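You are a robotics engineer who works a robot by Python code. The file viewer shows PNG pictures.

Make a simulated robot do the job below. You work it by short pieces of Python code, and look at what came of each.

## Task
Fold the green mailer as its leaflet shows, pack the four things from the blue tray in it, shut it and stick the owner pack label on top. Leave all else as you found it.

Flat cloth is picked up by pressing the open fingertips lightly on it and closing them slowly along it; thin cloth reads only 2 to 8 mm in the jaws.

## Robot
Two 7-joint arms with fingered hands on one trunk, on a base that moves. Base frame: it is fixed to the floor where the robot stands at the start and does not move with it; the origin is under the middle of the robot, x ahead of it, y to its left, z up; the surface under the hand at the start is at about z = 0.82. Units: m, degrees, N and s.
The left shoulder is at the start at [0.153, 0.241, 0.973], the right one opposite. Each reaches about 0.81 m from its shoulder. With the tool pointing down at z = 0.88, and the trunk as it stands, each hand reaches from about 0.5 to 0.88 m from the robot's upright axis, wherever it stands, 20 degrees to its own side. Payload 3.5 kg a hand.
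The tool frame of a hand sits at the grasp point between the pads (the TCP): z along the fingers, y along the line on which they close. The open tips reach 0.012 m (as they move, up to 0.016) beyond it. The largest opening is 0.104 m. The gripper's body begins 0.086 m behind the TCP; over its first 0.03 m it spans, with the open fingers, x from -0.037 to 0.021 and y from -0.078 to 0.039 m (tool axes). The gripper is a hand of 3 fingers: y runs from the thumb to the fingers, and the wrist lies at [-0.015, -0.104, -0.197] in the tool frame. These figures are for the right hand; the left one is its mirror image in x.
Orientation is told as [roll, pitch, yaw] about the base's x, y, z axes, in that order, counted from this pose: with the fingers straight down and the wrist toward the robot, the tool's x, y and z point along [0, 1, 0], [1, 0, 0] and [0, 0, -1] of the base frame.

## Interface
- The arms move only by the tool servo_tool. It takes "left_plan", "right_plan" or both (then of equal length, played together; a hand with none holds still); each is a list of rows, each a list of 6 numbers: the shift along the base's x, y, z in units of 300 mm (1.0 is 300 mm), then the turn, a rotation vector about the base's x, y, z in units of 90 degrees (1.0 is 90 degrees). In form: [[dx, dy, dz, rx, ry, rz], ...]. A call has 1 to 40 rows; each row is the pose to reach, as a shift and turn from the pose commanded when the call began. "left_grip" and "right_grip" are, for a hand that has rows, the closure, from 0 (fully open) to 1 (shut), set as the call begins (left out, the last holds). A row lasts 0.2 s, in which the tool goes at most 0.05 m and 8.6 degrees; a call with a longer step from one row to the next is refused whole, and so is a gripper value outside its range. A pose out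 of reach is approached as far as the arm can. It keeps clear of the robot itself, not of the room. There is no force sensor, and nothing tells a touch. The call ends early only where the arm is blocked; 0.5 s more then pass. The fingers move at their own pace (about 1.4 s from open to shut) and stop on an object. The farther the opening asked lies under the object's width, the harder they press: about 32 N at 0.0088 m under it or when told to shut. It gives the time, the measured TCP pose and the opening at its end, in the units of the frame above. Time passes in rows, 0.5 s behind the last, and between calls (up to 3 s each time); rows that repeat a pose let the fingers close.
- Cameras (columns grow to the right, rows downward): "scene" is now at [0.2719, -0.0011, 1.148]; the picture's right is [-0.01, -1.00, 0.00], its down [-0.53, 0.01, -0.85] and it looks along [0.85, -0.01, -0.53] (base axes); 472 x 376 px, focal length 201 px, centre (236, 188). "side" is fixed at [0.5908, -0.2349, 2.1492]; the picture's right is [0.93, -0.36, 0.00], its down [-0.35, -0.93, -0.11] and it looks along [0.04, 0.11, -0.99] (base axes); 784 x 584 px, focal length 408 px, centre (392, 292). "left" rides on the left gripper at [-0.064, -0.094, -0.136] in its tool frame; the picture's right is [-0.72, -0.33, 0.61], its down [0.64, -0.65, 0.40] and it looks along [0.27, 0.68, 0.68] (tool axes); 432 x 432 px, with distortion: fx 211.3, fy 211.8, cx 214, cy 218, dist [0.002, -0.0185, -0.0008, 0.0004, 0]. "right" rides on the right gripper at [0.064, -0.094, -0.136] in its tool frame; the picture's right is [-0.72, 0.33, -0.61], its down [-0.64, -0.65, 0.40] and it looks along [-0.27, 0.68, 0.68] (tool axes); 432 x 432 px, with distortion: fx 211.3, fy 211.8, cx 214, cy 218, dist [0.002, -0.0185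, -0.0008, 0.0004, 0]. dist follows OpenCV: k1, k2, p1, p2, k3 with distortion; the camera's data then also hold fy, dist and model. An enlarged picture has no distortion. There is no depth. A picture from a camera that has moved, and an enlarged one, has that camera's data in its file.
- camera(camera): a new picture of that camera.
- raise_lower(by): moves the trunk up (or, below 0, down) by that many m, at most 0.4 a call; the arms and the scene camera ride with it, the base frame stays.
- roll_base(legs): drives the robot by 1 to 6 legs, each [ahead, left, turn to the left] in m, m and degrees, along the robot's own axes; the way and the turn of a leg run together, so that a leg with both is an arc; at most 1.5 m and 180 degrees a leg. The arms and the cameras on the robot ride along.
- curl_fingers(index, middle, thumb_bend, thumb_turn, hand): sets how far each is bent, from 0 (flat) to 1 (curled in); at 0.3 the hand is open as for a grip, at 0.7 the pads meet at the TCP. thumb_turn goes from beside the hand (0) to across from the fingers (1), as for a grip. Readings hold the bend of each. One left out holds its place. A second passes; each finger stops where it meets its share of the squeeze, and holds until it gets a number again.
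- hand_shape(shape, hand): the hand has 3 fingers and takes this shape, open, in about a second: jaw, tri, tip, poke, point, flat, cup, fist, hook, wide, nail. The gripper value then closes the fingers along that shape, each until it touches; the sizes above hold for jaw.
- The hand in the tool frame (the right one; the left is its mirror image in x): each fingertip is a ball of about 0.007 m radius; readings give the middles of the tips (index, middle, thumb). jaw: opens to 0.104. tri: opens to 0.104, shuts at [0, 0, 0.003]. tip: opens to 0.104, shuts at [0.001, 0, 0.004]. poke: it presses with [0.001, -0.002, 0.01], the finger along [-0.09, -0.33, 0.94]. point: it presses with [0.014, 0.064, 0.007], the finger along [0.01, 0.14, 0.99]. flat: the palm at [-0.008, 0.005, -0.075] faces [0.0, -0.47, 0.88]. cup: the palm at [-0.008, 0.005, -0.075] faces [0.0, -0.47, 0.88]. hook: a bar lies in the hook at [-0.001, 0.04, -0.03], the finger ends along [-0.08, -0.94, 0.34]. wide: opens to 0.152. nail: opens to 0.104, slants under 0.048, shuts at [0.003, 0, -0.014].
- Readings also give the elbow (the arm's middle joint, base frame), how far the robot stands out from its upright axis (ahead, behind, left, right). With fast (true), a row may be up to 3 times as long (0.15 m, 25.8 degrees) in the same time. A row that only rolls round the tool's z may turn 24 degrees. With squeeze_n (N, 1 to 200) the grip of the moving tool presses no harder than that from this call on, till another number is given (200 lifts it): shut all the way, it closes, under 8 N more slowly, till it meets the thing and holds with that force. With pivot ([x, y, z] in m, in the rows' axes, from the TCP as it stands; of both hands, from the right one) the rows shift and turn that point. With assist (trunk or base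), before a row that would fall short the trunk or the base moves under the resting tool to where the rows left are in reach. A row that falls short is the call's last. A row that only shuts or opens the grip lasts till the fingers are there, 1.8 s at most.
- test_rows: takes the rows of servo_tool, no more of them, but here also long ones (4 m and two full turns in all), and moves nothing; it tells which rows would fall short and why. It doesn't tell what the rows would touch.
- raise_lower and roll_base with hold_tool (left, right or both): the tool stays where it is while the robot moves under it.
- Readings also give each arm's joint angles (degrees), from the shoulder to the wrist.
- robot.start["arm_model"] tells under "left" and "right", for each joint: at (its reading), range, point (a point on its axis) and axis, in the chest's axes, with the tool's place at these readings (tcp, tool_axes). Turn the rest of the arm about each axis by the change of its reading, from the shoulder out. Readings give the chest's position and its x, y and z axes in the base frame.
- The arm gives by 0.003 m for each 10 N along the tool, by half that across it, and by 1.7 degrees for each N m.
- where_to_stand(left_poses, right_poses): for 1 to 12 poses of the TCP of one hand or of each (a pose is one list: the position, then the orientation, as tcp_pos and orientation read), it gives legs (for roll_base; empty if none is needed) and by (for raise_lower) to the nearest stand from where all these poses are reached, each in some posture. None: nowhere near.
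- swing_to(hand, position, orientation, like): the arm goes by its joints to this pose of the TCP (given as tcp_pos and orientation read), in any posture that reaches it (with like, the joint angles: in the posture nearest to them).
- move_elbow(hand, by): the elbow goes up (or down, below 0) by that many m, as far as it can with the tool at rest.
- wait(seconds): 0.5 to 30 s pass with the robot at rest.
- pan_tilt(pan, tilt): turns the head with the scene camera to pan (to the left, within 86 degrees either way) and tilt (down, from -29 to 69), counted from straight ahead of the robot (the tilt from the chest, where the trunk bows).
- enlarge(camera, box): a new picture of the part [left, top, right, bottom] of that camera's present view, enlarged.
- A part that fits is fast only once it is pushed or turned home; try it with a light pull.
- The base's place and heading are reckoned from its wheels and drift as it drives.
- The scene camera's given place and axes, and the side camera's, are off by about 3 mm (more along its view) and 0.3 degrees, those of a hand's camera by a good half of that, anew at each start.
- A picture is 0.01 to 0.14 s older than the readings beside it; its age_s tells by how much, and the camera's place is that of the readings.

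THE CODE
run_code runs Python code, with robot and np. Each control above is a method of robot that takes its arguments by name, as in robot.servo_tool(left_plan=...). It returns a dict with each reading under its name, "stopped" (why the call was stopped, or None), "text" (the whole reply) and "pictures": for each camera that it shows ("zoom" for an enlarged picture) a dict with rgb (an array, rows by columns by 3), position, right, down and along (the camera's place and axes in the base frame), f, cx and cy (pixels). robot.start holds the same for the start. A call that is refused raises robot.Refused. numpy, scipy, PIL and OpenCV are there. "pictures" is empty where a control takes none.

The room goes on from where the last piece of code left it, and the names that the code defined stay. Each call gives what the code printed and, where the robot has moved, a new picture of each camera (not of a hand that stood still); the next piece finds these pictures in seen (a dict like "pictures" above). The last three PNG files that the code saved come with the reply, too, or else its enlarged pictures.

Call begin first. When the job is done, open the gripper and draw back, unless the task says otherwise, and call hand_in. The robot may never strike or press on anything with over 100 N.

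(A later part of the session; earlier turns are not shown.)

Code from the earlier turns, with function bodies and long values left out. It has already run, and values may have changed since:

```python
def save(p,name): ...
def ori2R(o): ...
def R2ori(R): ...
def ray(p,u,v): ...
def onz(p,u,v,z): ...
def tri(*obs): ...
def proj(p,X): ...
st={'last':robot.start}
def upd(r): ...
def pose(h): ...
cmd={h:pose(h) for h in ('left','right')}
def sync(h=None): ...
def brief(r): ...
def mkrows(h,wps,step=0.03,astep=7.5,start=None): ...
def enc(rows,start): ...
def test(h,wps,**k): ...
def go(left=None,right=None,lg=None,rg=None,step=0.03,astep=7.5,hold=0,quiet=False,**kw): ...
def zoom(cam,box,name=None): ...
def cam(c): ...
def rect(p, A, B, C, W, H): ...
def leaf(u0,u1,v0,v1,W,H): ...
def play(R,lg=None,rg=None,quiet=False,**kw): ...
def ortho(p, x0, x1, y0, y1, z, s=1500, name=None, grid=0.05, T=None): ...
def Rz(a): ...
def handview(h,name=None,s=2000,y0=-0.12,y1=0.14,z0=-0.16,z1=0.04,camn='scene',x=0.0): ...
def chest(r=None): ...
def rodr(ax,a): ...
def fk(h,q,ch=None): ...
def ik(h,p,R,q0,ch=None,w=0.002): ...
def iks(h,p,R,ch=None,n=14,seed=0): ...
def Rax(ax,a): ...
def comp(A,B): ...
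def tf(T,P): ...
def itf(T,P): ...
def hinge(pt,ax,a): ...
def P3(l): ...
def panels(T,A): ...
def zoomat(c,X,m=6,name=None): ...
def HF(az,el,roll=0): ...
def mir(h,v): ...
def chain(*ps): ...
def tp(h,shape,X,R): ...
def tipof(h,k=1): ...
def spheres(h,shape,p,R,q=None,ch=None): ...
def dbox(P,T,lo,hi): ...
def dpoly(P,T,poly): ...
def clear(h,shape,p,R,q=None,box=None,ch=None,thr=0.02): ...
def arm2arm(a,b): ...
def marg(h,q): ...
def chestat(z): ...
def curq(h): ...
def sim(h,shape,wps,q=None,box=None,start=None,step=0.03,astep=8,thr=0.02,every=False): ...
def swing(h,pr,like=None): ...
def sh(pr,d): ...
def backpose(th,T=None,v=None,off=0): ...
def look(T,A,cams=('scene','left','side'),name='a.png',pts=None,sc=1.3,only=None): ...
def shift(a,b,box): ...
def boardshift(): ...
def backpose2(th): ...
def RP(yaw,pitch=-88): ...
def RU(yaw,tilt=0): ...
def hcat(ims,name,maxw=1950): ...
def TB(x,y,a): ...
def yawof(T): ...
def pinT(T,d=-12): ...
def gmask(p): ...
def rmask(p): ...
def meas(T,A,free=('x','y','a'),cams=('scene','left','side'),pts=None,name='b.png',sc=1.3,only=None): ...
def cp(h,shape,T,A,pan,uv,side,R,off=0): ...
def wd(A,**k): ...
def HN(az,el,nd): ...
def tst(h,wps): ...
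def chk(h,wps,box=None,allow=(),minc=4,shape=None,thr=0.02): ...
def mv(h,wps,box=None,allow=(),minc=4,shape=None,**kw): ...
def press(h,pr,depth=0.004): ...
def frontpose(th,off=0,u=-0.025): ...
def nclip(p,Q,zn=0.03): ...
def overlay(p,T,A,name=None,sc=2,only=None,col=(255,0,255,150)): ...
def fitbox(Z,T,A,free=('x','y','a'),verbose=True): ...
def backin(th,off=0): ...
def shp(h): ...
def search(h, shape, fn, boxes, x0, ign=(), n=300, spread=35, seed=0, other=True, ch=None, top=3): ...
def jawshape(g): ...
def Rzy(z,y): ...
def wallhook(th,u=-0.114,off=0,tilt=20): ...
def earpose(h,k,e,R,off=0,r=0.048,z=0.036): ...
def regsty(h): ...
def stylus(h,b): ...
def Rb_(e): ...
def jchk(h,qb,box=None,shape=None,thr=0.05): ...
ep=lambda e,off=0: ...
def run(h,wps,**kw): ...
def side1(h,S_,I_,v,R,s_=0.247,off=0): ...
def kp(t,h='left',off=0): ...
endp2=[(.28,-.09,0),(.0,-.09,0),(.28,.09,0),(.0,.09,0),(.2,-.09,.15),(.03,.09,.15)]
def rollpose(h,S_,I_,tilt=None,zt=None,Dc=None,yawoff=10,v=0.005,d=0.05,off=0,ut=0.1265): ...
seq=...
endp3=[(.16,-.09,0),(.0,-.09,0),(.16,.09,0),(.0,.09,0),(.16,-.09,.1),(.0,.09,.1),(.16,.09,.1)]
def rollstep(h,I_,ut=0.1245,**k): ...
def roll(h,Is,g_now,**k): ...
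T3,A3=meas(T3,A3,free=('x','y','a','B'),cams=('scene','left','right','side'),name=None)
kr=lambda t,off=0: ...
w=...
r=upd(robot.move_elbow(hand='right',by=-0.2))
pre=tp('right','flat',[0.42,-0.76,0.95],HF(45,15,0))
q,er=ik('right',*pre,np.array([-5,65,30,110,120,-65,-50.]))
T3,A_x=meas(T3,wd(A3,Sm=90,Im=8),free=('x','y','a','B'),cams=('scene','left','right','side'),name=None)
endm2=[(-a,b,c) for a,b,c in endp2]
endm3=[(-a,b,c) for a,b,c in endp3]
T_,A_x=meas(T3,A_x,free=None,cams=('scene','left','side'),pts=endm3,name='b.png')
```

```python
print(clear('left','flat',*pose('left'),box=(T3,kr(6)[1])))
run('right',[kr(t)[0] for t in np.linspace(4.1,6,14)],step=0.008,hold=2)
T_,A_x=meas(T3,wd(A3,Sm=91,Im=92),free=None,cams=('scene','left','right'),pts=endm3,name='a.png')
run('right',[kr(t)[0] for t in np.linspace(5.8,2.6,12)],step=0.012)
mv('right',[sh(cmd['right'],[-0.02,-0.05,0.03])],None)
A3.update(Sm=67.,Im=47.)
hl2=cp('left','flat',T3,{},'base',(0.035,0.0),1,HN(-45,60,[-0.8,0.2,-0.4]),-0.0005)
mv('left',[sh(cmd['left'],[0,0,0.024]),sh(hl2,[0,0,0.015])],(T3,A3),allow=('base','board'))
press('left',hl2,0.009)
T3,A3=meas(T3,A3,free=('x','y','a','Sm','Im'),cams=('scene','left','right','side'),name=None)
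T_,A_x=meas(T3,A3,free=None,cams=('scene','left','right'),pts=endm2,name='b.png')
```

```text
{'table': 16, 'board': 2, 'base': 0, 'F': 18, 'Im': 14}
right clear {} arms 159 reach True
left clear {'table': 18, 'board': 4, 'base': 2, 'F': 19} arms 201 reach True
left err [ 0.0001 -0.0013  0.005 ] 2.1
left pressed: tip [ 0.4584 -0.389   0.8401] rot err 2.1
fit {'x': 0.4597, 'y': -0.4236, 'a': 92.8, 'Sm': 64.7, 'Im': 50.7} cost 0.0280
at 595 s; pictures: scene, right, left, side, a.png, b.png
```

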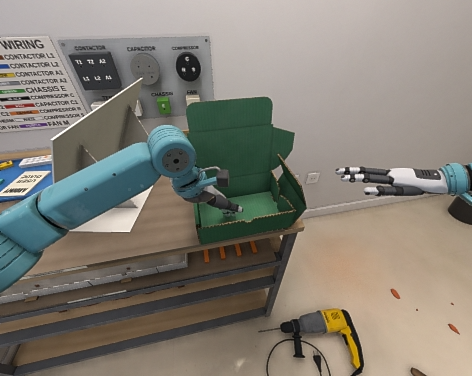

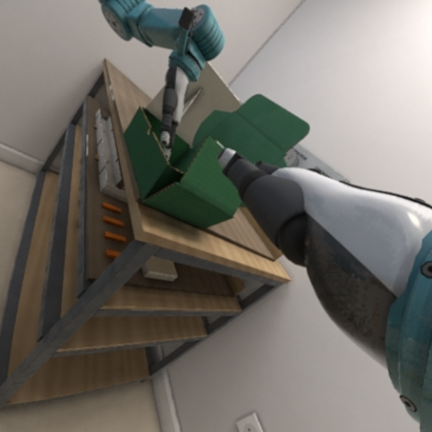

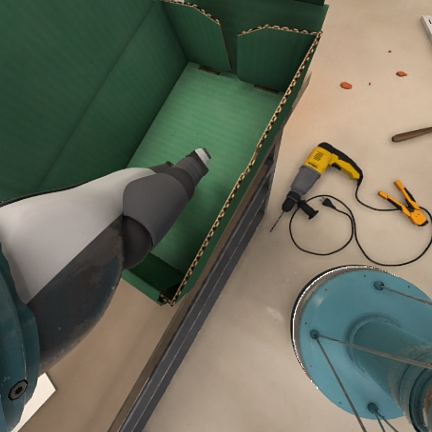

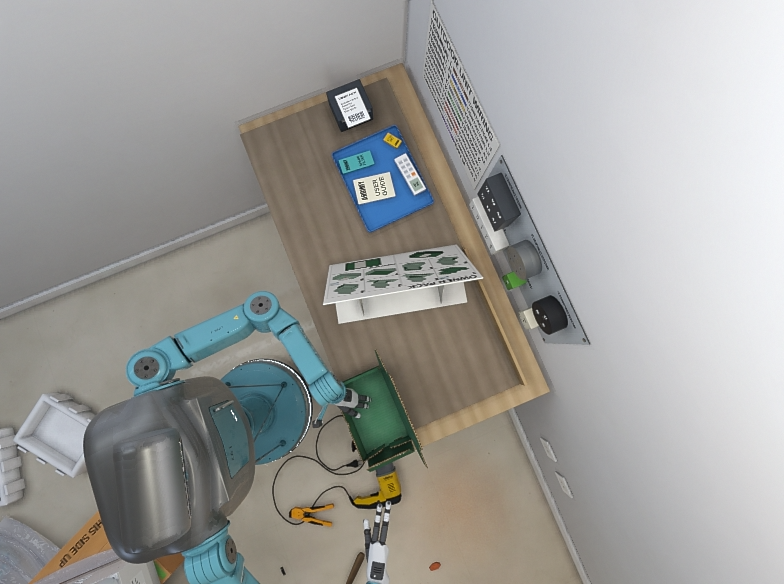

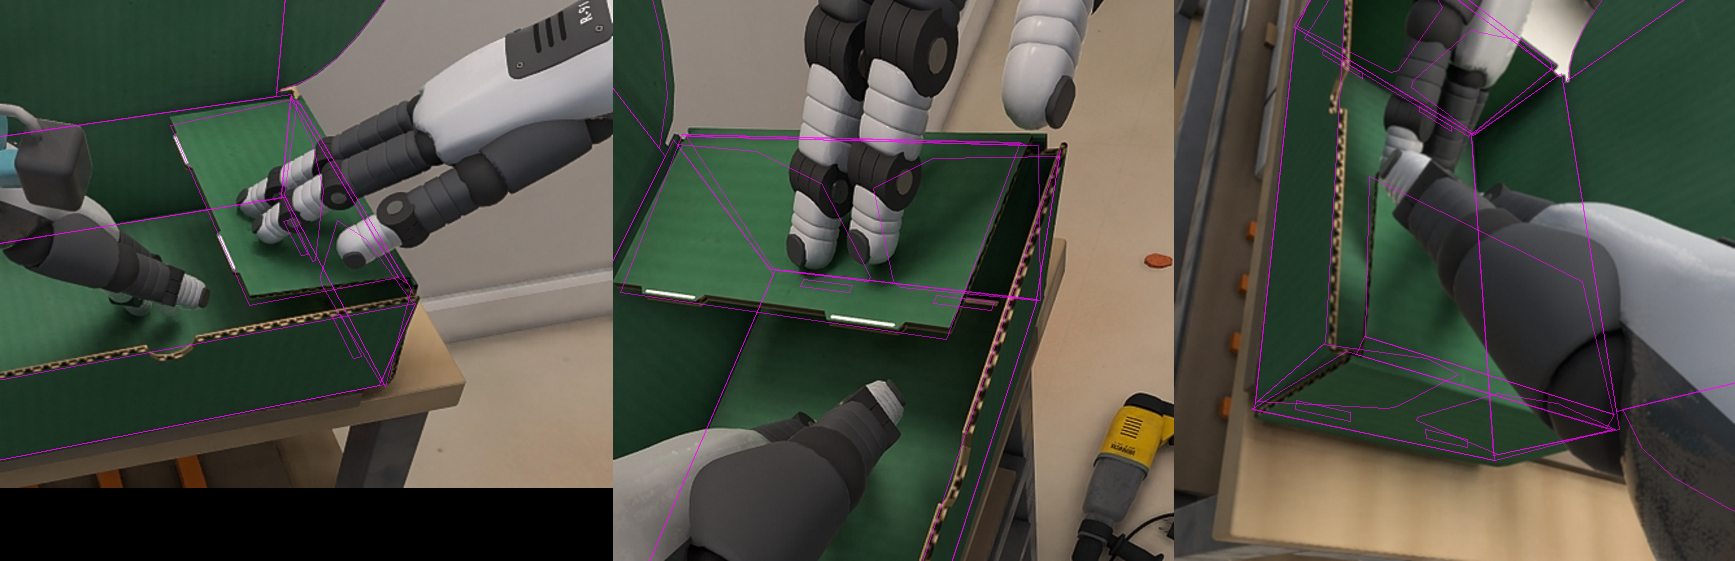

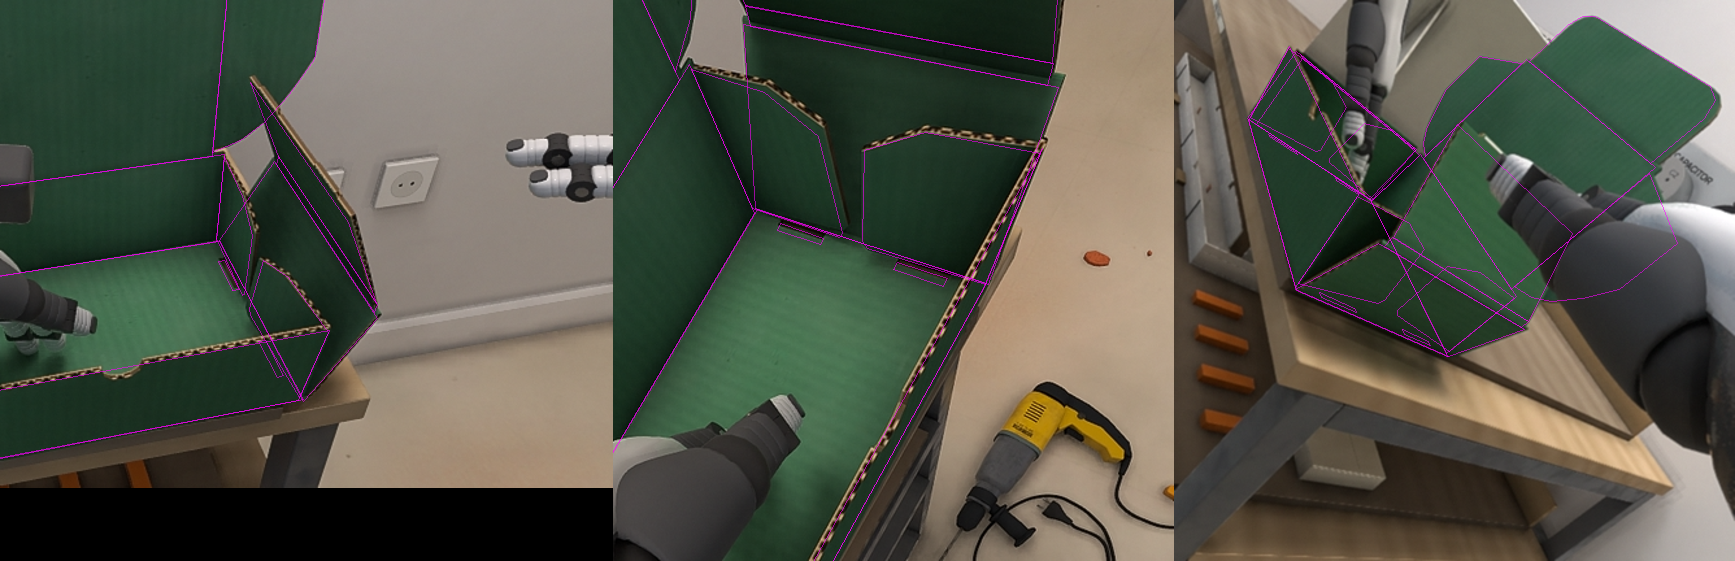

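```python
r=upd(robot.hand_shape(shape='jaw',hand='right'))
seq[0].update(S_=65,I_=50); seq[1].update(S_=65,I_=50)
pr0,g0,_,_=rollpose('right',**seq[0]); Jn=jawshape(g0)
allp=[rollpose('right',**k)[0] for k in seq]+[rollstep('right',I_)[0] for I_ in (120,150,180)]
print(tst('right',[sh(pr0,[-0.01,-0.04,0.02])]+allp),arm2arm(spheres('right',Jn,*allp[5]),spheres('left','flat',*pose('left'),curq('left'))))
mv('right',[sh(pr0,[-0.01,-0.04,0.02])],(T3,A3),shape='jaw',rg=g0,squeeze_n=15)
mv('right',[pr0],(T3,A3),shape=Jn); print(st['last']['right_fingertips'])
run('right',[rollpose('right',**k)[0] for k in seq[1:]],step=0.007,astep=3)
T3,A_x=meas(T3,wd(A3,Sm=91,Im=90),free=('x','y','a'),cams=('scene','left','right','side'),name=None)
T_,A_x=meas(T3,A_x,free=None,cams=('scene','left','right'),pts=endm3,name='a.png')
gn=roll('right',[98,106,114,122,129,136,142,148],g0)
T_,A_x=meas(T3,wd(A3,Sm=90,Im=148),free=None,cams=('scene','left','right'),pts=endm3,name='b.png')
```

```text
True 64
right clear {} arms 187 reach True
right clear {'Im': 8} arms 150 reach True
[[0.0067, 0.0352, 0.004], [-0.0116, 0.0353, 0.0045], [-0.0001, -0.0358, 0.0027]]
fit {'x': 0.4598, 'y': -0.4244, 'a': 93.0} cost 0.0229
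98 g 0.46 w 0.0558 thumb [-0.1269  0.0169  0.0586] idx [-0.0586  0.0109  0.0782]
106 g 0.46 w 0.0557 thumb [-0.1274  0.0152  0.0549] idx [-0.0579  0.0101  0.0702]
right err [-0.0005 -0.0016  0.0021] 0.2
114 g 0.51 w 0.0473 thumb [-0.1246  0.0145  0.0533] idx [-0.0666  0.0122  0.0641]
122 g 0.51 w 0.0487 thumb [-0.1266  0.014   0.0478] idx [-0.0623  0.012   0.0567]
129 g 0.56 w 0.0429 thumb [-0.1244  0.0136  0.0455] idx [-0.0693  0.0116  0.0505]
136 g 0.60 w 0.0414 thumb [-0.1263  0.0116  0.0422] idx [-0.0695  0.0112  0.0462]
142 g 0.63 w 0.0369 thumb [-0.1262  0.0099  0.0395] idx [-0.0767  0.0112  0.0419]
right err [-0.0002 -0.0022  0.0016] 0.3
148 g 0.67 w 0.0324 thumb [-0.1238  0.0088  0.036 ] idx [-0.0836  0.0121  0.0383]
at 609 s; pictures: scene, right, side, a.png, b.png
```

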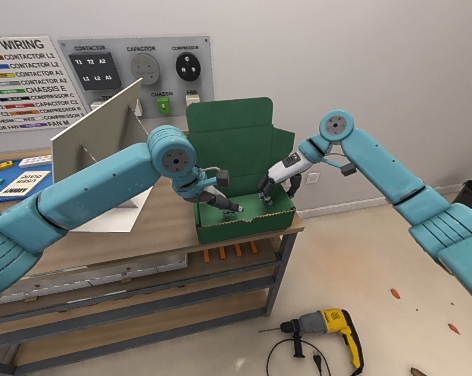

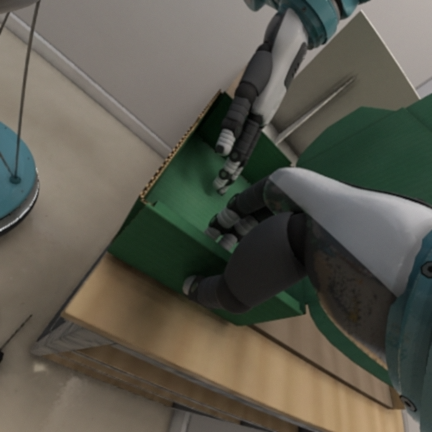

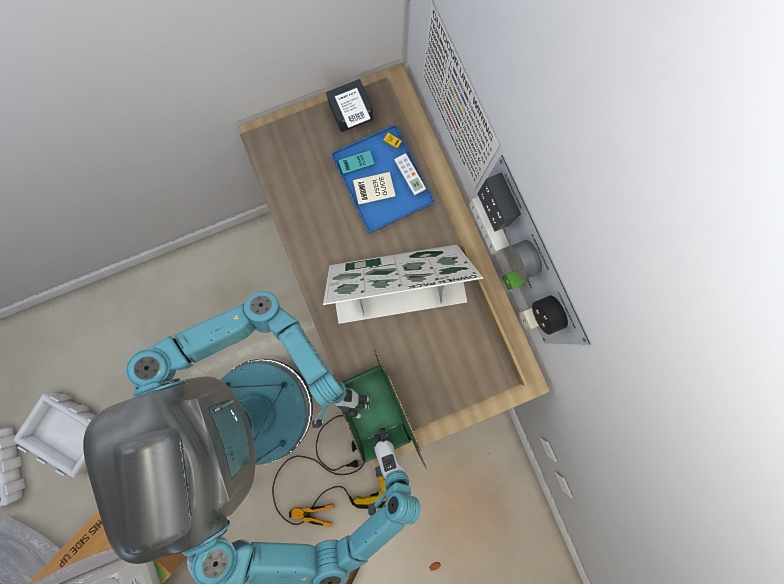

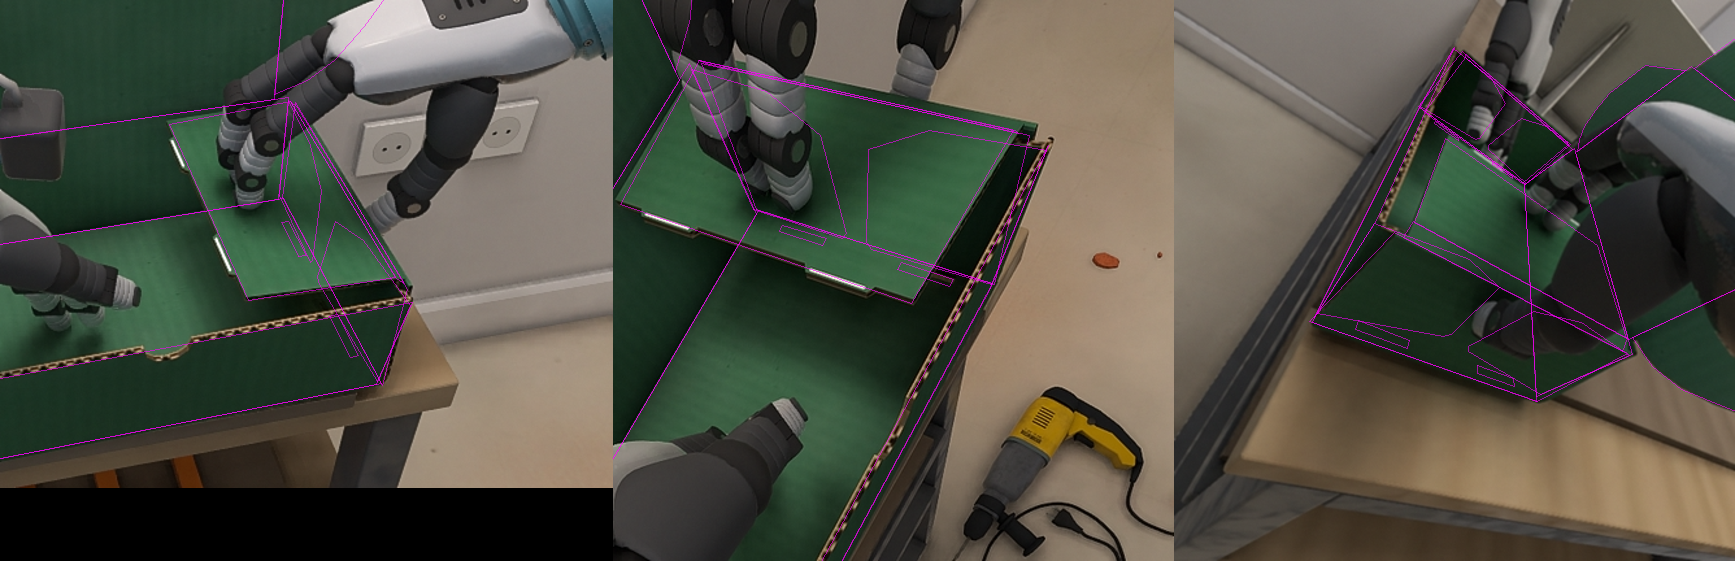

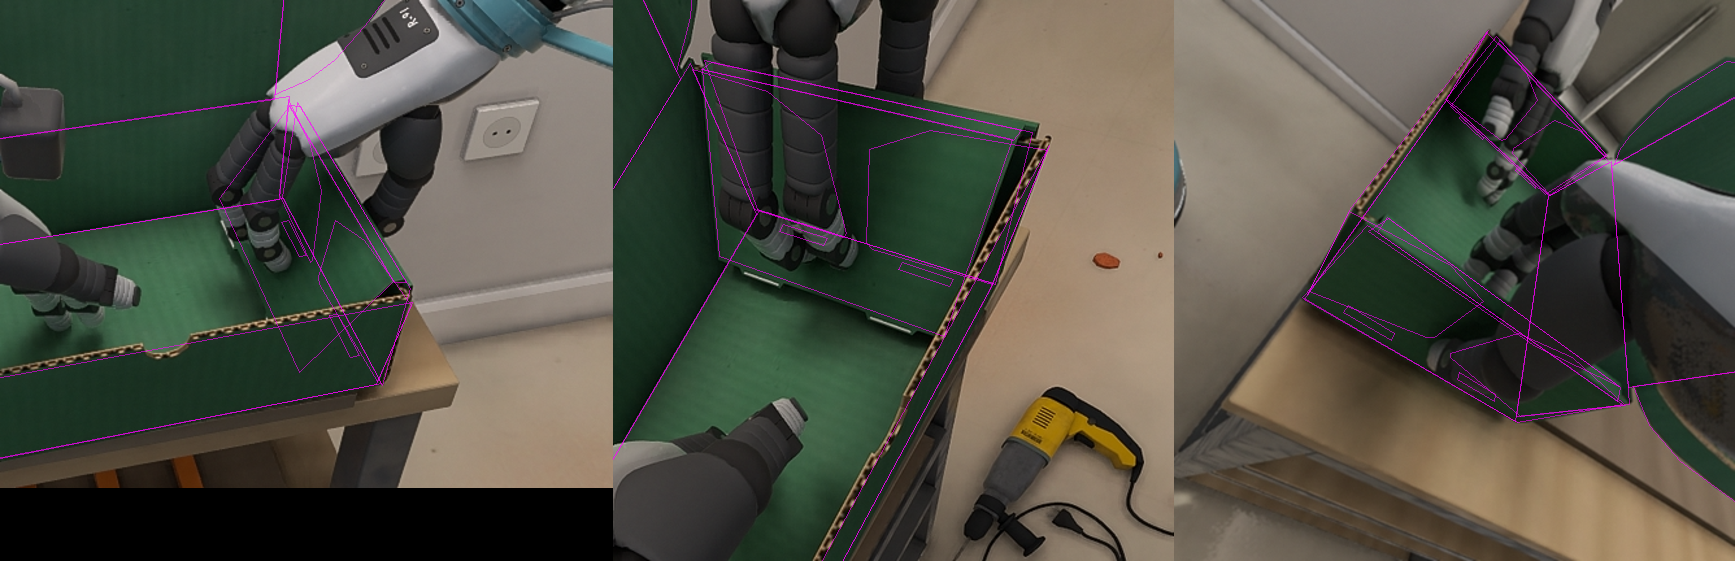

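```python
import inspect
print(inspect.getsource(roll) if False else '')
print(gn, A3)
print(cmd['right'], cmd['left'])
brief(st['last']) if 'brief' in globals() else None
```

```text
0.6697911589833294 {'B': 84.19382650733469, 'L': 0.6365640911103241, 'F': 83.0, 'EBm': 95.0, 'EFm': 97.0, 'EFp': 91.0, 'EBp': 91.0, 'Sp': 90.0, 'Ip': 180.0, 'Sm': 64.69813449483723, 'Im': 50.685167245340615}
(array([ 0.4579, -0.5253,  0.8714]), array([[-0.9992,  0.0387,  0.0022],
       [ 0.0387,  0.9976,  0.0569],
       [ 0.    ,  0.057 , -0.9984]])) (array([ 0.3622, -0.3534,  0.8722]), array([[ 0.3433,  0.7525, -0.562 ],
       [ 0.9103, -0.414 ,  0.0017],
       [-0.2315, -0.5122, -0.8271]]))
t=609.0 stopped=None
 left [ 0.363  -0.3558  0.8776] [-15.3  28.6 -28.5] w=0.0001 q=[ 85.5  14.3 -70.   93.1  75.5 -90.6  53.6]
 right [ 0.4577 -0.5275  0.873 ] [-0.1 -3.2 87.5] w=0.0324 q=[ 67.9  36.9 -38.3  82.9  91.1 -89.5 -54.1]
at 609 s; pictures: none, as the robot has not moved
```

```python
gn=roll('right',[154,160,165,170,175,180],gn,ut=0.125)
print(gn)
```

```text
154 g 0.71 w 0.0302 thumb [-0.1232  0.0086  0.0344] idx [-0.0845  0.012   0.0352]
right err [-0.0002 -0.0024  0.0021] 0.3
160 g 0.75 w 0.028 thumb [-0.1244  0.0093  0.0328] idx [-0.0905  0.012   0.0321]
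right err [ 0.0002 -0.0018  0.0036] 0.3
165 g 0.79 w 0.023 thumb [-0.126   0.0074  0.0319] idx [-0.093   0.0099  0.0317]
right err [0.0001 0.0004 0.0041] 0.5
170 g 0.83 w 0.0221 thumb [-0.1244  0.0078  0.0313] idx [-0.0929  0.0097  0.0303]
right err [-0.0002  0.0021  0.0057] 0.4
175 g 0.87 w 0.0212 thumb [-0.1246  0.0064  0.0312] idx [-0.0934  0.0113  0.0288]
right err [-0.0008  0.0033  0.0071] 0.4
180 g 0.91 w 0.0211 thumb [-0.1252  0.0087  0.0313] idx [-0.0934  0.0107  0.0295]
0.9093893373623588
at 614 s; pictures: scene, right, side
```

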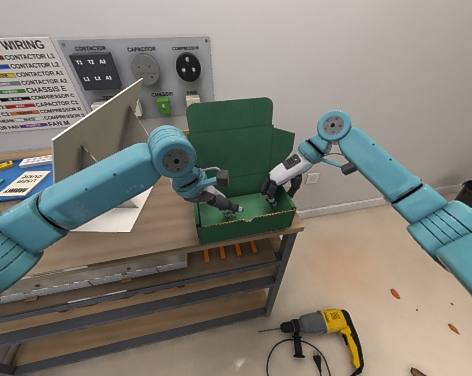

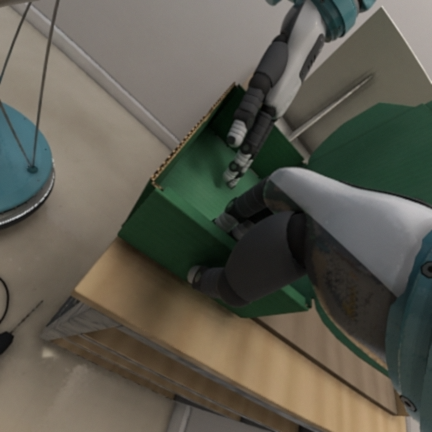

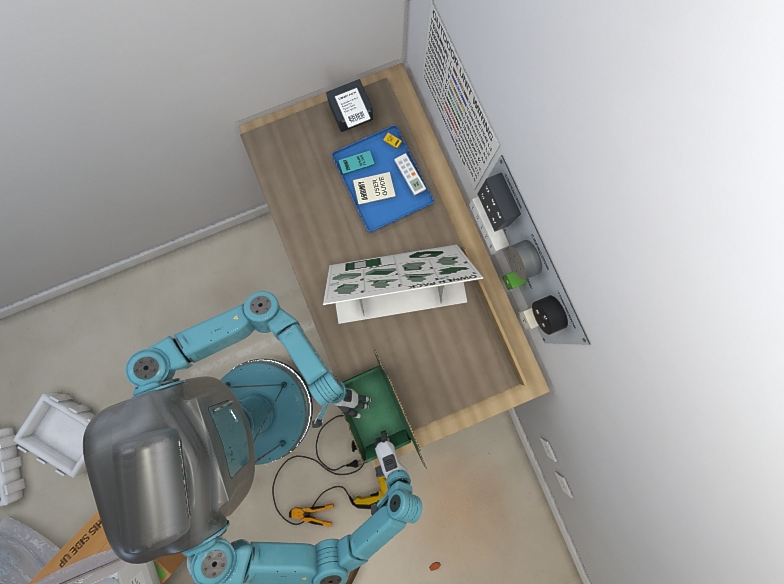

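```python
r=go(right=[cmd['right']],hold=3)
brief(r)
r=go(right=[sh(cmd['right'],[0,0,0.002])],rg=0.97,hold=4)
brief(r)
for k in ['index','middle','thumb']:
    try: print(k, itf(T3,tipof('right',k)))
    except Exception as e: print(e)
pts=tf(T3,np.array([[-0.125,-0.08,0],[-0.06,-0.08,0],[-0.125,0.08,0],[-0.06,0.08,0],[-0.125,0.08,0.075],[-0.125,-0.08,0.075]]))
try:
    z=zoomat('left',pts)
except Exception as e: print('err',e)
```

```text
right err [-0.0008  0.0026  0.008 ] 0.5
t=614.4 stopped=None
 left [ 0.363  -0.3552  0.8775] [-15.4  28.4 -28.6] w=0.0001 q=[ 85.5  14.2 -70.   92.8  75.6 -90.5  53.3]
 right [ 0.4593 -0.5353  0.8671] [-0.1 -1.  90.1] w=0.0234 q=[ 69.   36.3 -39.6  80.3  90.4 -91.4 -57.7]
t=614.4 stopped=None
 left [ 0.363  -0.3552  0.8775] [-15.4  28.4 -28.6] w=0.0001 q=[ 85.5  14.2 -70.   92.8  75.6 -90.5  53.3]
 right [ 0.4593 -0.5353  0.8671] [-0.1 -1.  90.1] w=0.0234 q=[ 69.   36.3 -39.6  80.3  90.4 -91.4 -57.7]
right err [-0.0008  0.0024  0.0062] 0.4
t=615.6 stopped=None
 left [ 0.363  -0.3553  0.8775] [-15.4  28.4 -28.6] w=0.0001 q=[ 85.5  14.2 -70.   92.8  75.6 -90.6  53.4]
 right [ 0.4593 -0.5355  0.8673] [ 0.  -0.9 90.1] w=0.0234 q=[ 69.   36.3 -39.6  80.3  90.4 -91.5 -57.6]
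t=615.6 stopped=None
 left [ 0.363  -0.3553  0.8775] [-15.4  28.4 -28.6] w=0.0001 q=[ 85.5  14.2 -70.   92.8  75.6 -90.6  53.4]
 right [ 0.4593 -0.5355  0.8673] [ 0.  -0.9 90.1] w=0.0234 q=[ 69.   36.3 -39.6  80.3  90.4 -91.5 -57.6]
list indices must be integers or slices, not str
list indices must be integers or slices, not str
list indices must be integers or slices, not str
at 616 s; pictures: scene, side, 891_zoom.png
```

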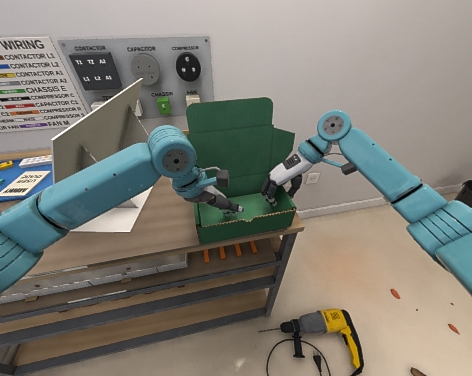

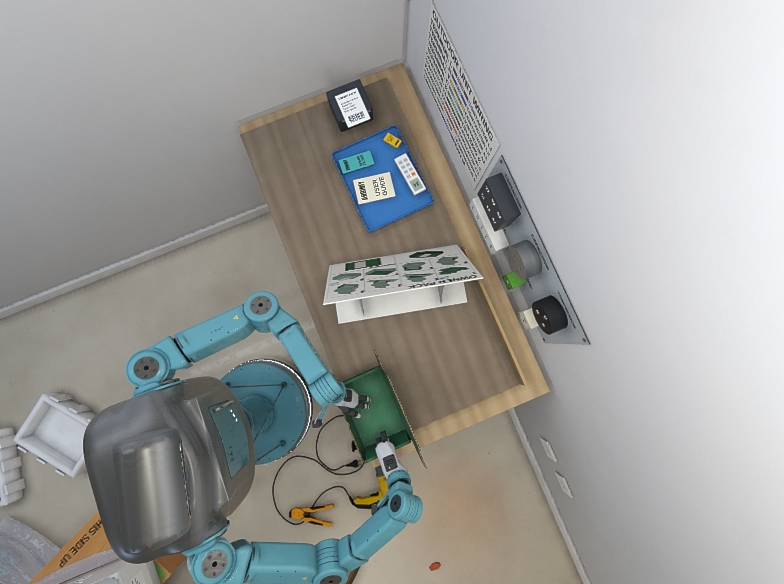

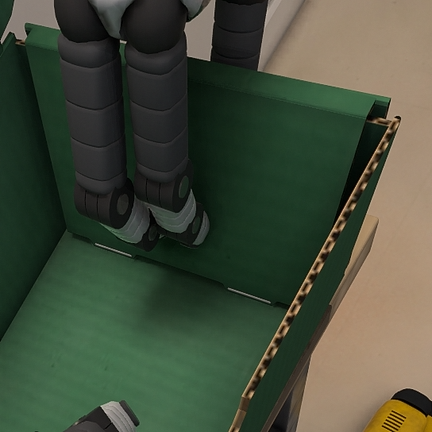

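```python
for k in range(3):
    print(k, itf(T3,np.array(tipof('right',k))))
pts=tf(T3,np.array([[-0.112,-0.06,0],[-0.09,-0.06,0],[-0.112,0.06,0],[-0.09,0.06,0],[-0.112,0.06,0.015],[-0.112,-0.06,0.015]]))
z=zoomat('left',pts)
pts=tf(T3,np.array([[-0.112,0.02,0],[-0.095,0.02,0],[-0.112,0.06,0],[-0.095,0.06,0],[-0.112,0.06,0.015],[-0.112,0.02,0.015]]))
z=zoomat('left',pts)
print(st['last']['text'][:1500])
```

```text
0 [-0.0945  0.0108  0.0319]
1 [-0.0947 -0.0046  0.0321]
2 [-0.1261  0.0088  0.0324]
time_s: 615.6
left_tcp_pos: [0.363, -0.3553, 0.8775]
left_orientation: [-15.4, 28.4, -28.6]
left_grip_width: 0.0001
left_shape: flat
left_bend: [0.0, 0.0, 0.7, 0.0]
left_fingertips: [[-0.0112, 0.096, -0.0247], [0.0107, 0.1058, -0.0199], [-0.0396, 0.0559, -0.0471]]
left_joint angles: [85.5, 14.2, -70.0, 92.8, 75.6, -90.6, 53.4]
left_elbow: [0.2864, -0.0452, 1.0238]
right_tcp_pos: [0.4593, -0.5355, 0.8673]
right_orientation: [0.0, -0.9, 90.1]
right_grip_width: 0.0234
right_shape: jaw
right_bend: [0.64, 0.63, 0.61, 1.0]
right_fingertips: [[0.0053, 0.0161, 0.0027], [-0.0101, 0.0167, 0.0025], [0.0017, -0.0153, 0.0017]]
right_joint angles: [69.0, 36.3, -39.6, 80.3, 90.4, -91.5, -57.6]
right_elbow: [0.226, -0.7404, 0.9802]
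right joints allow a turn about the tool's z of: [230.0, -110.0]
trunk travel left (down, up): [-0.2, 0.554]
robot x, y, heading: [-0.0979, -0.3381, 0.2]
stands out: [0.621, 0.24, 0.355, 0.48]
chest position: [-0.0192, -0.3335, 1.1062]
chest axes: [[0.9755, 0.0017, -0.2201], [-0.0019, 1.0, -0.0005], [0.2201, 0.0009, 0.9755]]
head pan, tilt: [-10.1, 41.9]
at 616 s; pictures: 894_zoom.png, 896_zoom.png
```

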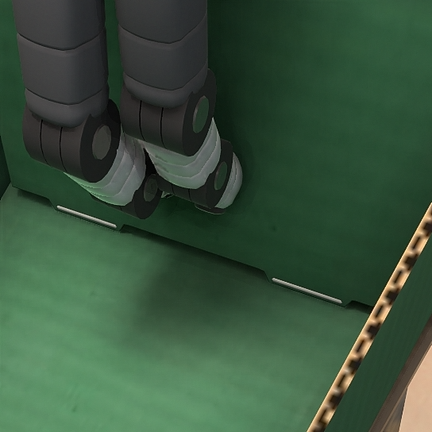

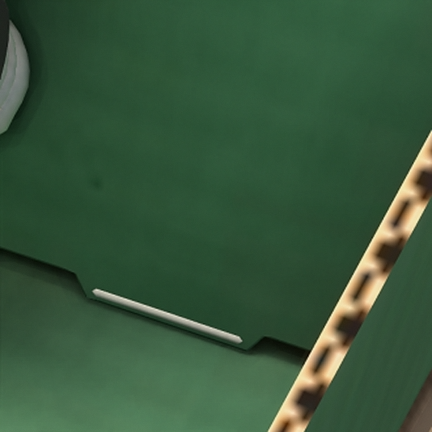

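```python
pts=tf(T3,np.array([[0.112,-0.06,0],[0.09,-0.06,0],[0.112,0.06,0],[0.09,0.06,0],[0.112,0.06,0.02],[0.112,-0.06,0.02]]))
z=zoomat('right',pts)
pts=tf(T3,np.array([[-0.125,-0.08,0],[-0.06,-0.08,0],[-0.125,0.08,0],[-0.06,0.08,0],[-0.125,0.08,0.075],[-0.125,-0.08,0.075]]))
z=zoomat('side',pts)
z=zoomat('scene',pts)
```

```text
at 616 s; pictures: 898_zoom.png, 900_zoom.png, 902_zoom.png
```

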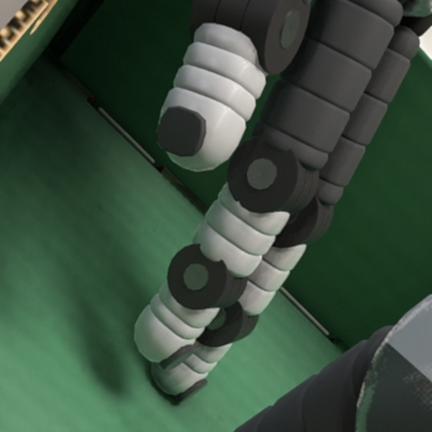

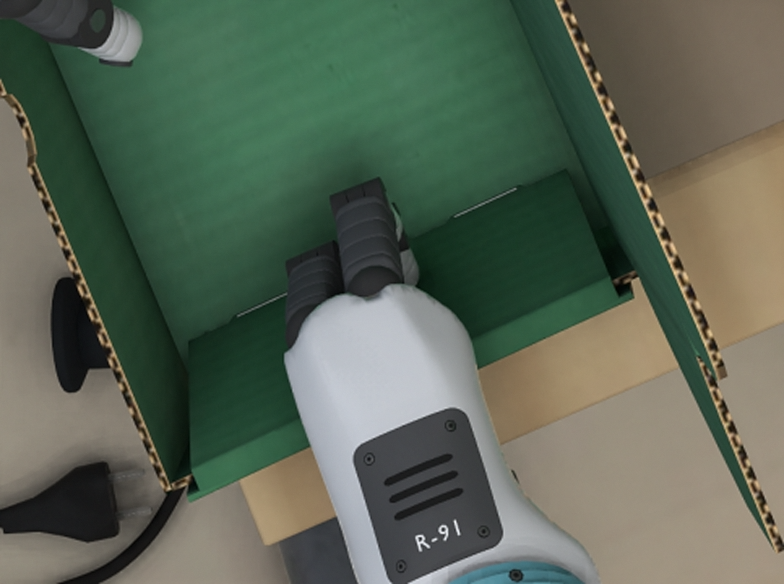

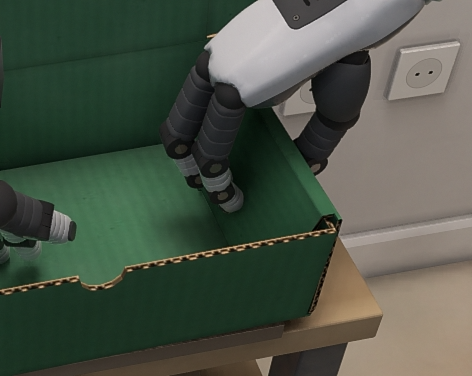

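```python
def tips(h='right'):
    return [np.round(itf(T3,np.array(tipof(h,k))),4) for k in range(3)]
for dz,dy in [(0.003,0.001),(0.002,0.001),(0.0015,0.0005)]:
    r=go(right=[sh(cmd['right'],[0,dy,dz])],rg=0.97,hold=3,quiet=True)
    print(np.round(pose('right')[0]-cmd['right'][0],4), r['right_grip_width'], tips())
pts=tf(T3,np.array([[-0.112,-0.06,0],[-0.09,-0.06,0],[-0.112,0.06,0],[-0.09,0.06,0],[-0.112,0.06,0.015],[-0.112,-0.06,0.015]]))
z=zoomat('left',pts)
```

```text
right err [-0.0001  0.0031  0.0025] 0.3
[-0.0001  0.0031  0.0025] 0.022 [array([-0.0938,  0.0109,  0.0294]), array([-0.0931, -0.0054,  0.0313]), array([-0.1245,  0.0062,  0.0319])]
right err [-0.      0.0024  0.0008] 0.3
[-0.      0.0024  0.0008] 0.0207 [array([-0.0935,  0.0107,  0.0297]), array([-0.0938, -0.0056,  0.0317]), array([-0.1242,  0.0061,  0.0322])]
[0.0003 0.0009 0.0015] 0.0191 [array([-0.0947,  0.01  ,  0.0325]), array([-0.0953, -0.006 ,  0.0337]), array([-0.1253,  0.0059,  0.0344])]
at 619 s; pictures: scene, right, side, 907_zoom.png
```

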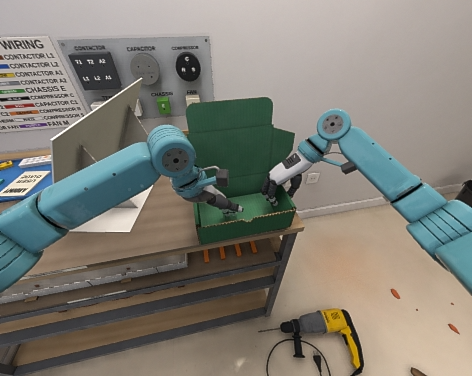

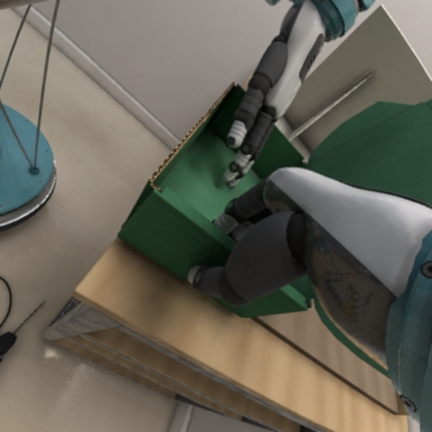

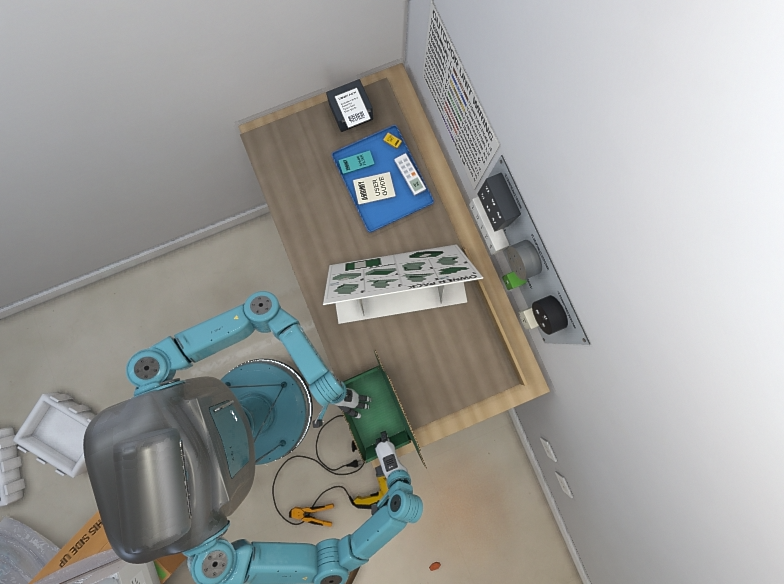

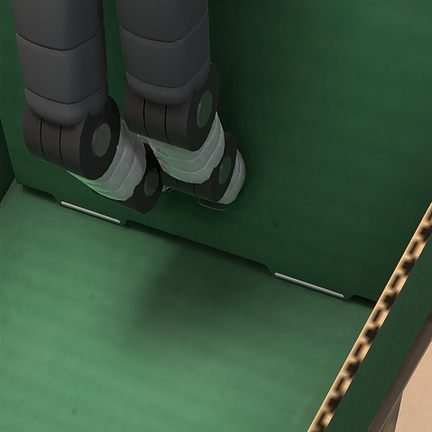

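```python
for dz,dy in [(0.0015,0.0),(0.0015,0.0),(0.001,0.0)]:
    r=go(right=[sh(cmd['right'],[0,dy,dz])],rg=1.0,hold=3,quiet=True)
    print(np.round(pose('right')[0]-cmd['right'][0],4), r['right_grip_width'], tips(), np.round(pose('left')[0]-cmd['left'][0],4))
    if r['right_grip_width']<0.012: break
pts=tf(T3,np.array([[-0.112,-0.06,0],[-0.09,-0.06,0],[-0.112,0.06,0],[-0.09,0.06,0],[-0.112,0.06,0.015],[-0.112,-0.06,0.015]]))
z=zoomat('left',pts)
```

```text
[-0.0008 -0.0002 -0.0014] 0.0179 [array([-0.0981,  0.0121,  0.0312]), array([-0.0982, -0.0052,  0.0331]), array([-0.1245,  0.0069,  0.0332])] [ 0.0016 -0.0025  0.0043]
[ 0.0007 -0.0004  0.0013] 0.015 [array([-0.0988,  0.0118,  0.0348]), array([-0.0992, -0.0064,  0.0371]), array([-0.1256,  0.0054,  0.0359])] [ 0.0018 -0.0024  0.0045]
[ 0.0008 -0.0013  0.0004] 0.0143 [array([-0.1014,  0.0107,  0.0363]), array([-0.1001, -0.0065,  0.0372]), array([-0.1265,  0.0053,  0.0359])] [ 0.0018 -0.0024  0.0047]
at 622 s; pictures: scene, right, side, 913_zoom.png
```

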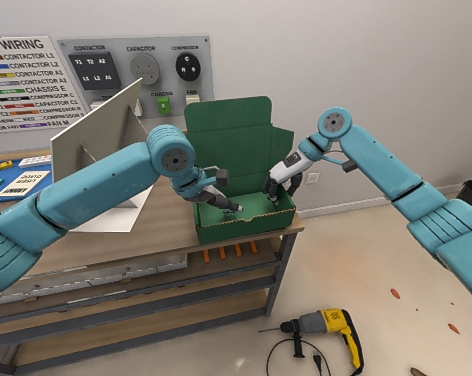

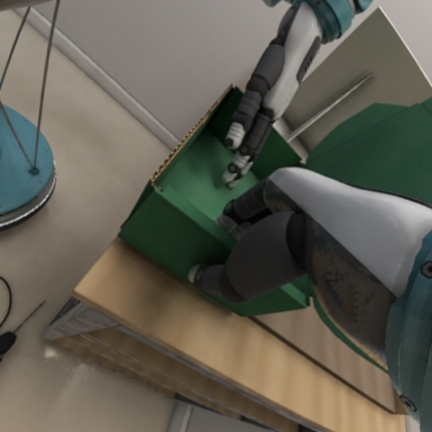

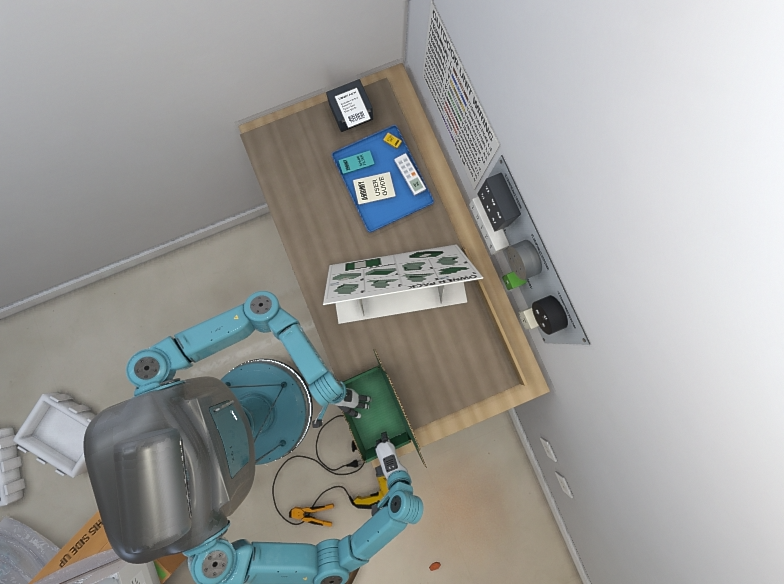

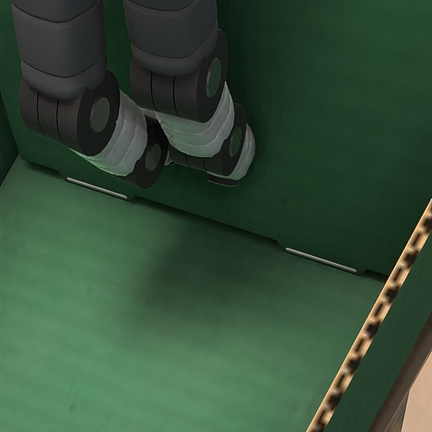

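```python
for dz,dy in [(0.0,-0.0005),(0.001,-0.001)]:
    r=go(right=[sh(cmd['right'],[0,dy,dz])],rg=1.0,hold=4,quiet=True,squeeze_n=22)
    print(np.round(pose('right')[0]-cmd['right'][0],4), r['right_grip_width'], tips(), np.round(pose('left')[0]-cmd['left'][0],4))
    if r['right_grip_width']<0.010: break
pts=tf(T3,np.array([[-0.112,-0.06,0],[-0.09,-0.06,0],[-0.112,0.06,0],[-0.09,0.06,0],[-0.112,0.06,0.015],[-0.112,-0.06,0.015]]))
z=zoomat('left',pts)
```

```text
[ 0.0007 -0.0004  0.0008] 0.01 [array([-0.1032,  0.0114,  0.0369]), array([-0.1021, -0.0055,  0.038 ]), array([-0.1234,  0.0058,  0.0365])] [ 0.0017 -0.0025  0.0048]
[ 0.0002 -0.0007  0.0005] 0.009 [array([-0.1045,  0.012 ,  0.0376]), array([-0.1031, -0.0053,  0.0396]), array([-0.1228,  0.0056,  0.0378])] [ 0.0011 -0.0011  0.0048]
at 625 s; pictures: scene, right, side, 918_zoom.png
```

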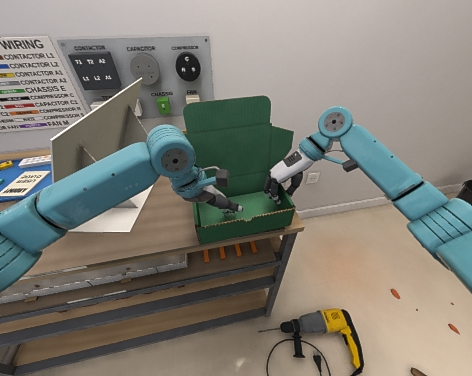

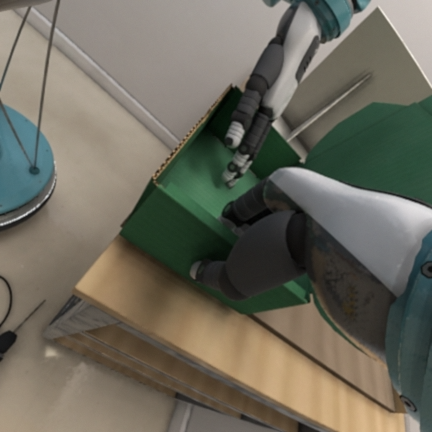

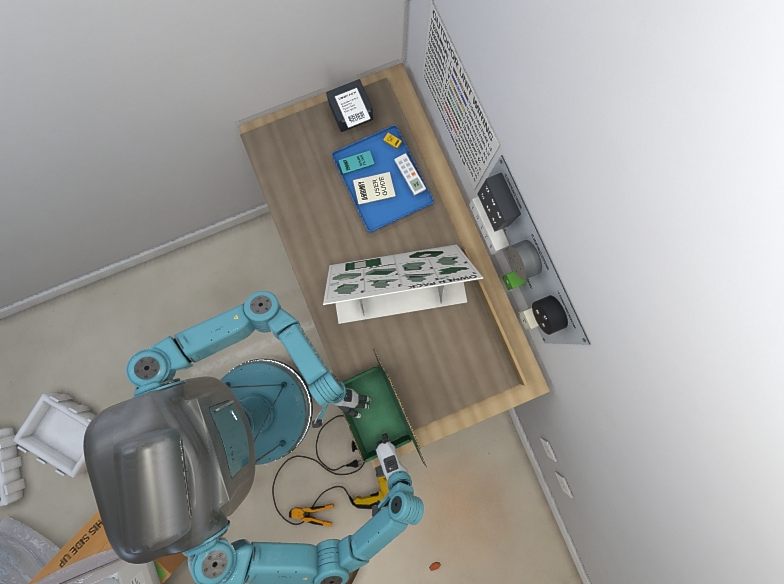

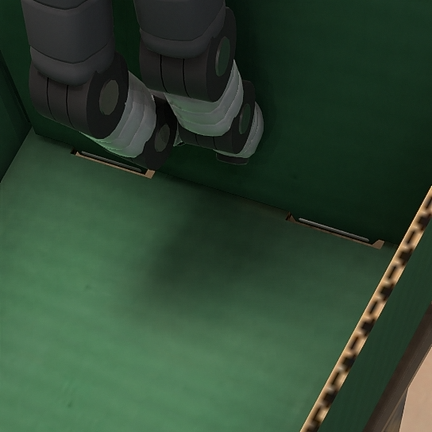

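```python
r=go(right=[sh(cmd['right'],[0,0,-0.004])],rg=1.0,hold=3,quiet=True,squeeze_n=15)
print(np.round(pose('right')[0]-cmd['right'][0],4), r['right_grip_width'], tips())
r=go(right=[cmd['right']],rg=0.62,hold=5,quiet=True)
print(np.round(pose('right')[0]-cmd['right'][0],4), r['right_grip_width'], tips())
pts=tf(T3,np.array([[-0.125,-0.08,0],[-0.06,-0.08,0],[-0.125,0.08,0],[-0.06,0.08,0],[-0.125,0.08,0.075],[-0.125,-0.08,0.075]]))
z=zoomat('left',pts)
```

```text
[-0.0001 -0.001   0.0005] 0.0091 [array([-0.1052,  0.0114,  0.032 ]), array([-0.1034, -0.005 ,  0.0356]), array([-0.1243,  0.0063,  0.034 ])]
[0.0001 0.0003 0.0007] 0.0407 [array([-0.0863,  0.011 ,  0.0322]), array([-0.085 , -0.0062,  0.0335]), array([-0.1397,  0.0071,  0.0339])]
at 629 s; pictures: scene, right, side, 923_zoom.png
```

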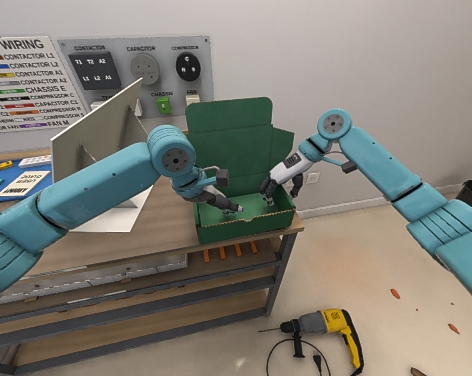

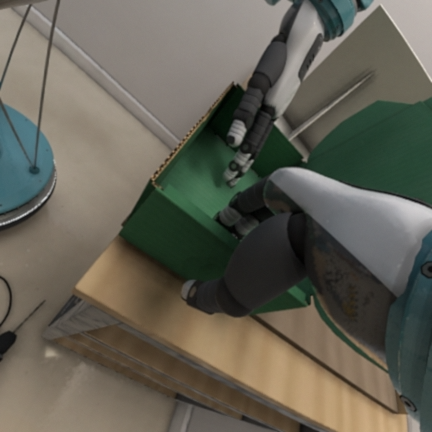

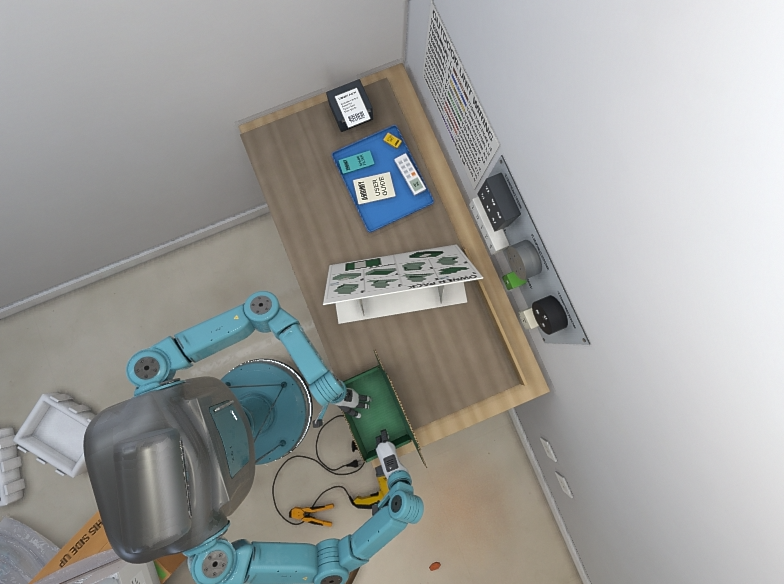

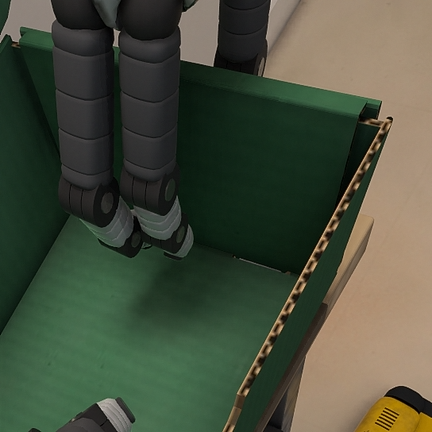

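```python
A3.update(Sm=90,Im=180,EFm=91,EBm=91)
import inspect
r=mv('right',[sh(cmd['right'],[0,0,0.085])],box=(T3,A3),shape=jawshape(0.62),minc=0.0)
```

```text
right clear {'EFm': 18, 'EBm': 19, 'Sm': 14, 'Rm': 14, 'Im': 16} arms 77 reach True
at 630 s; pictures: scene, right, side
```

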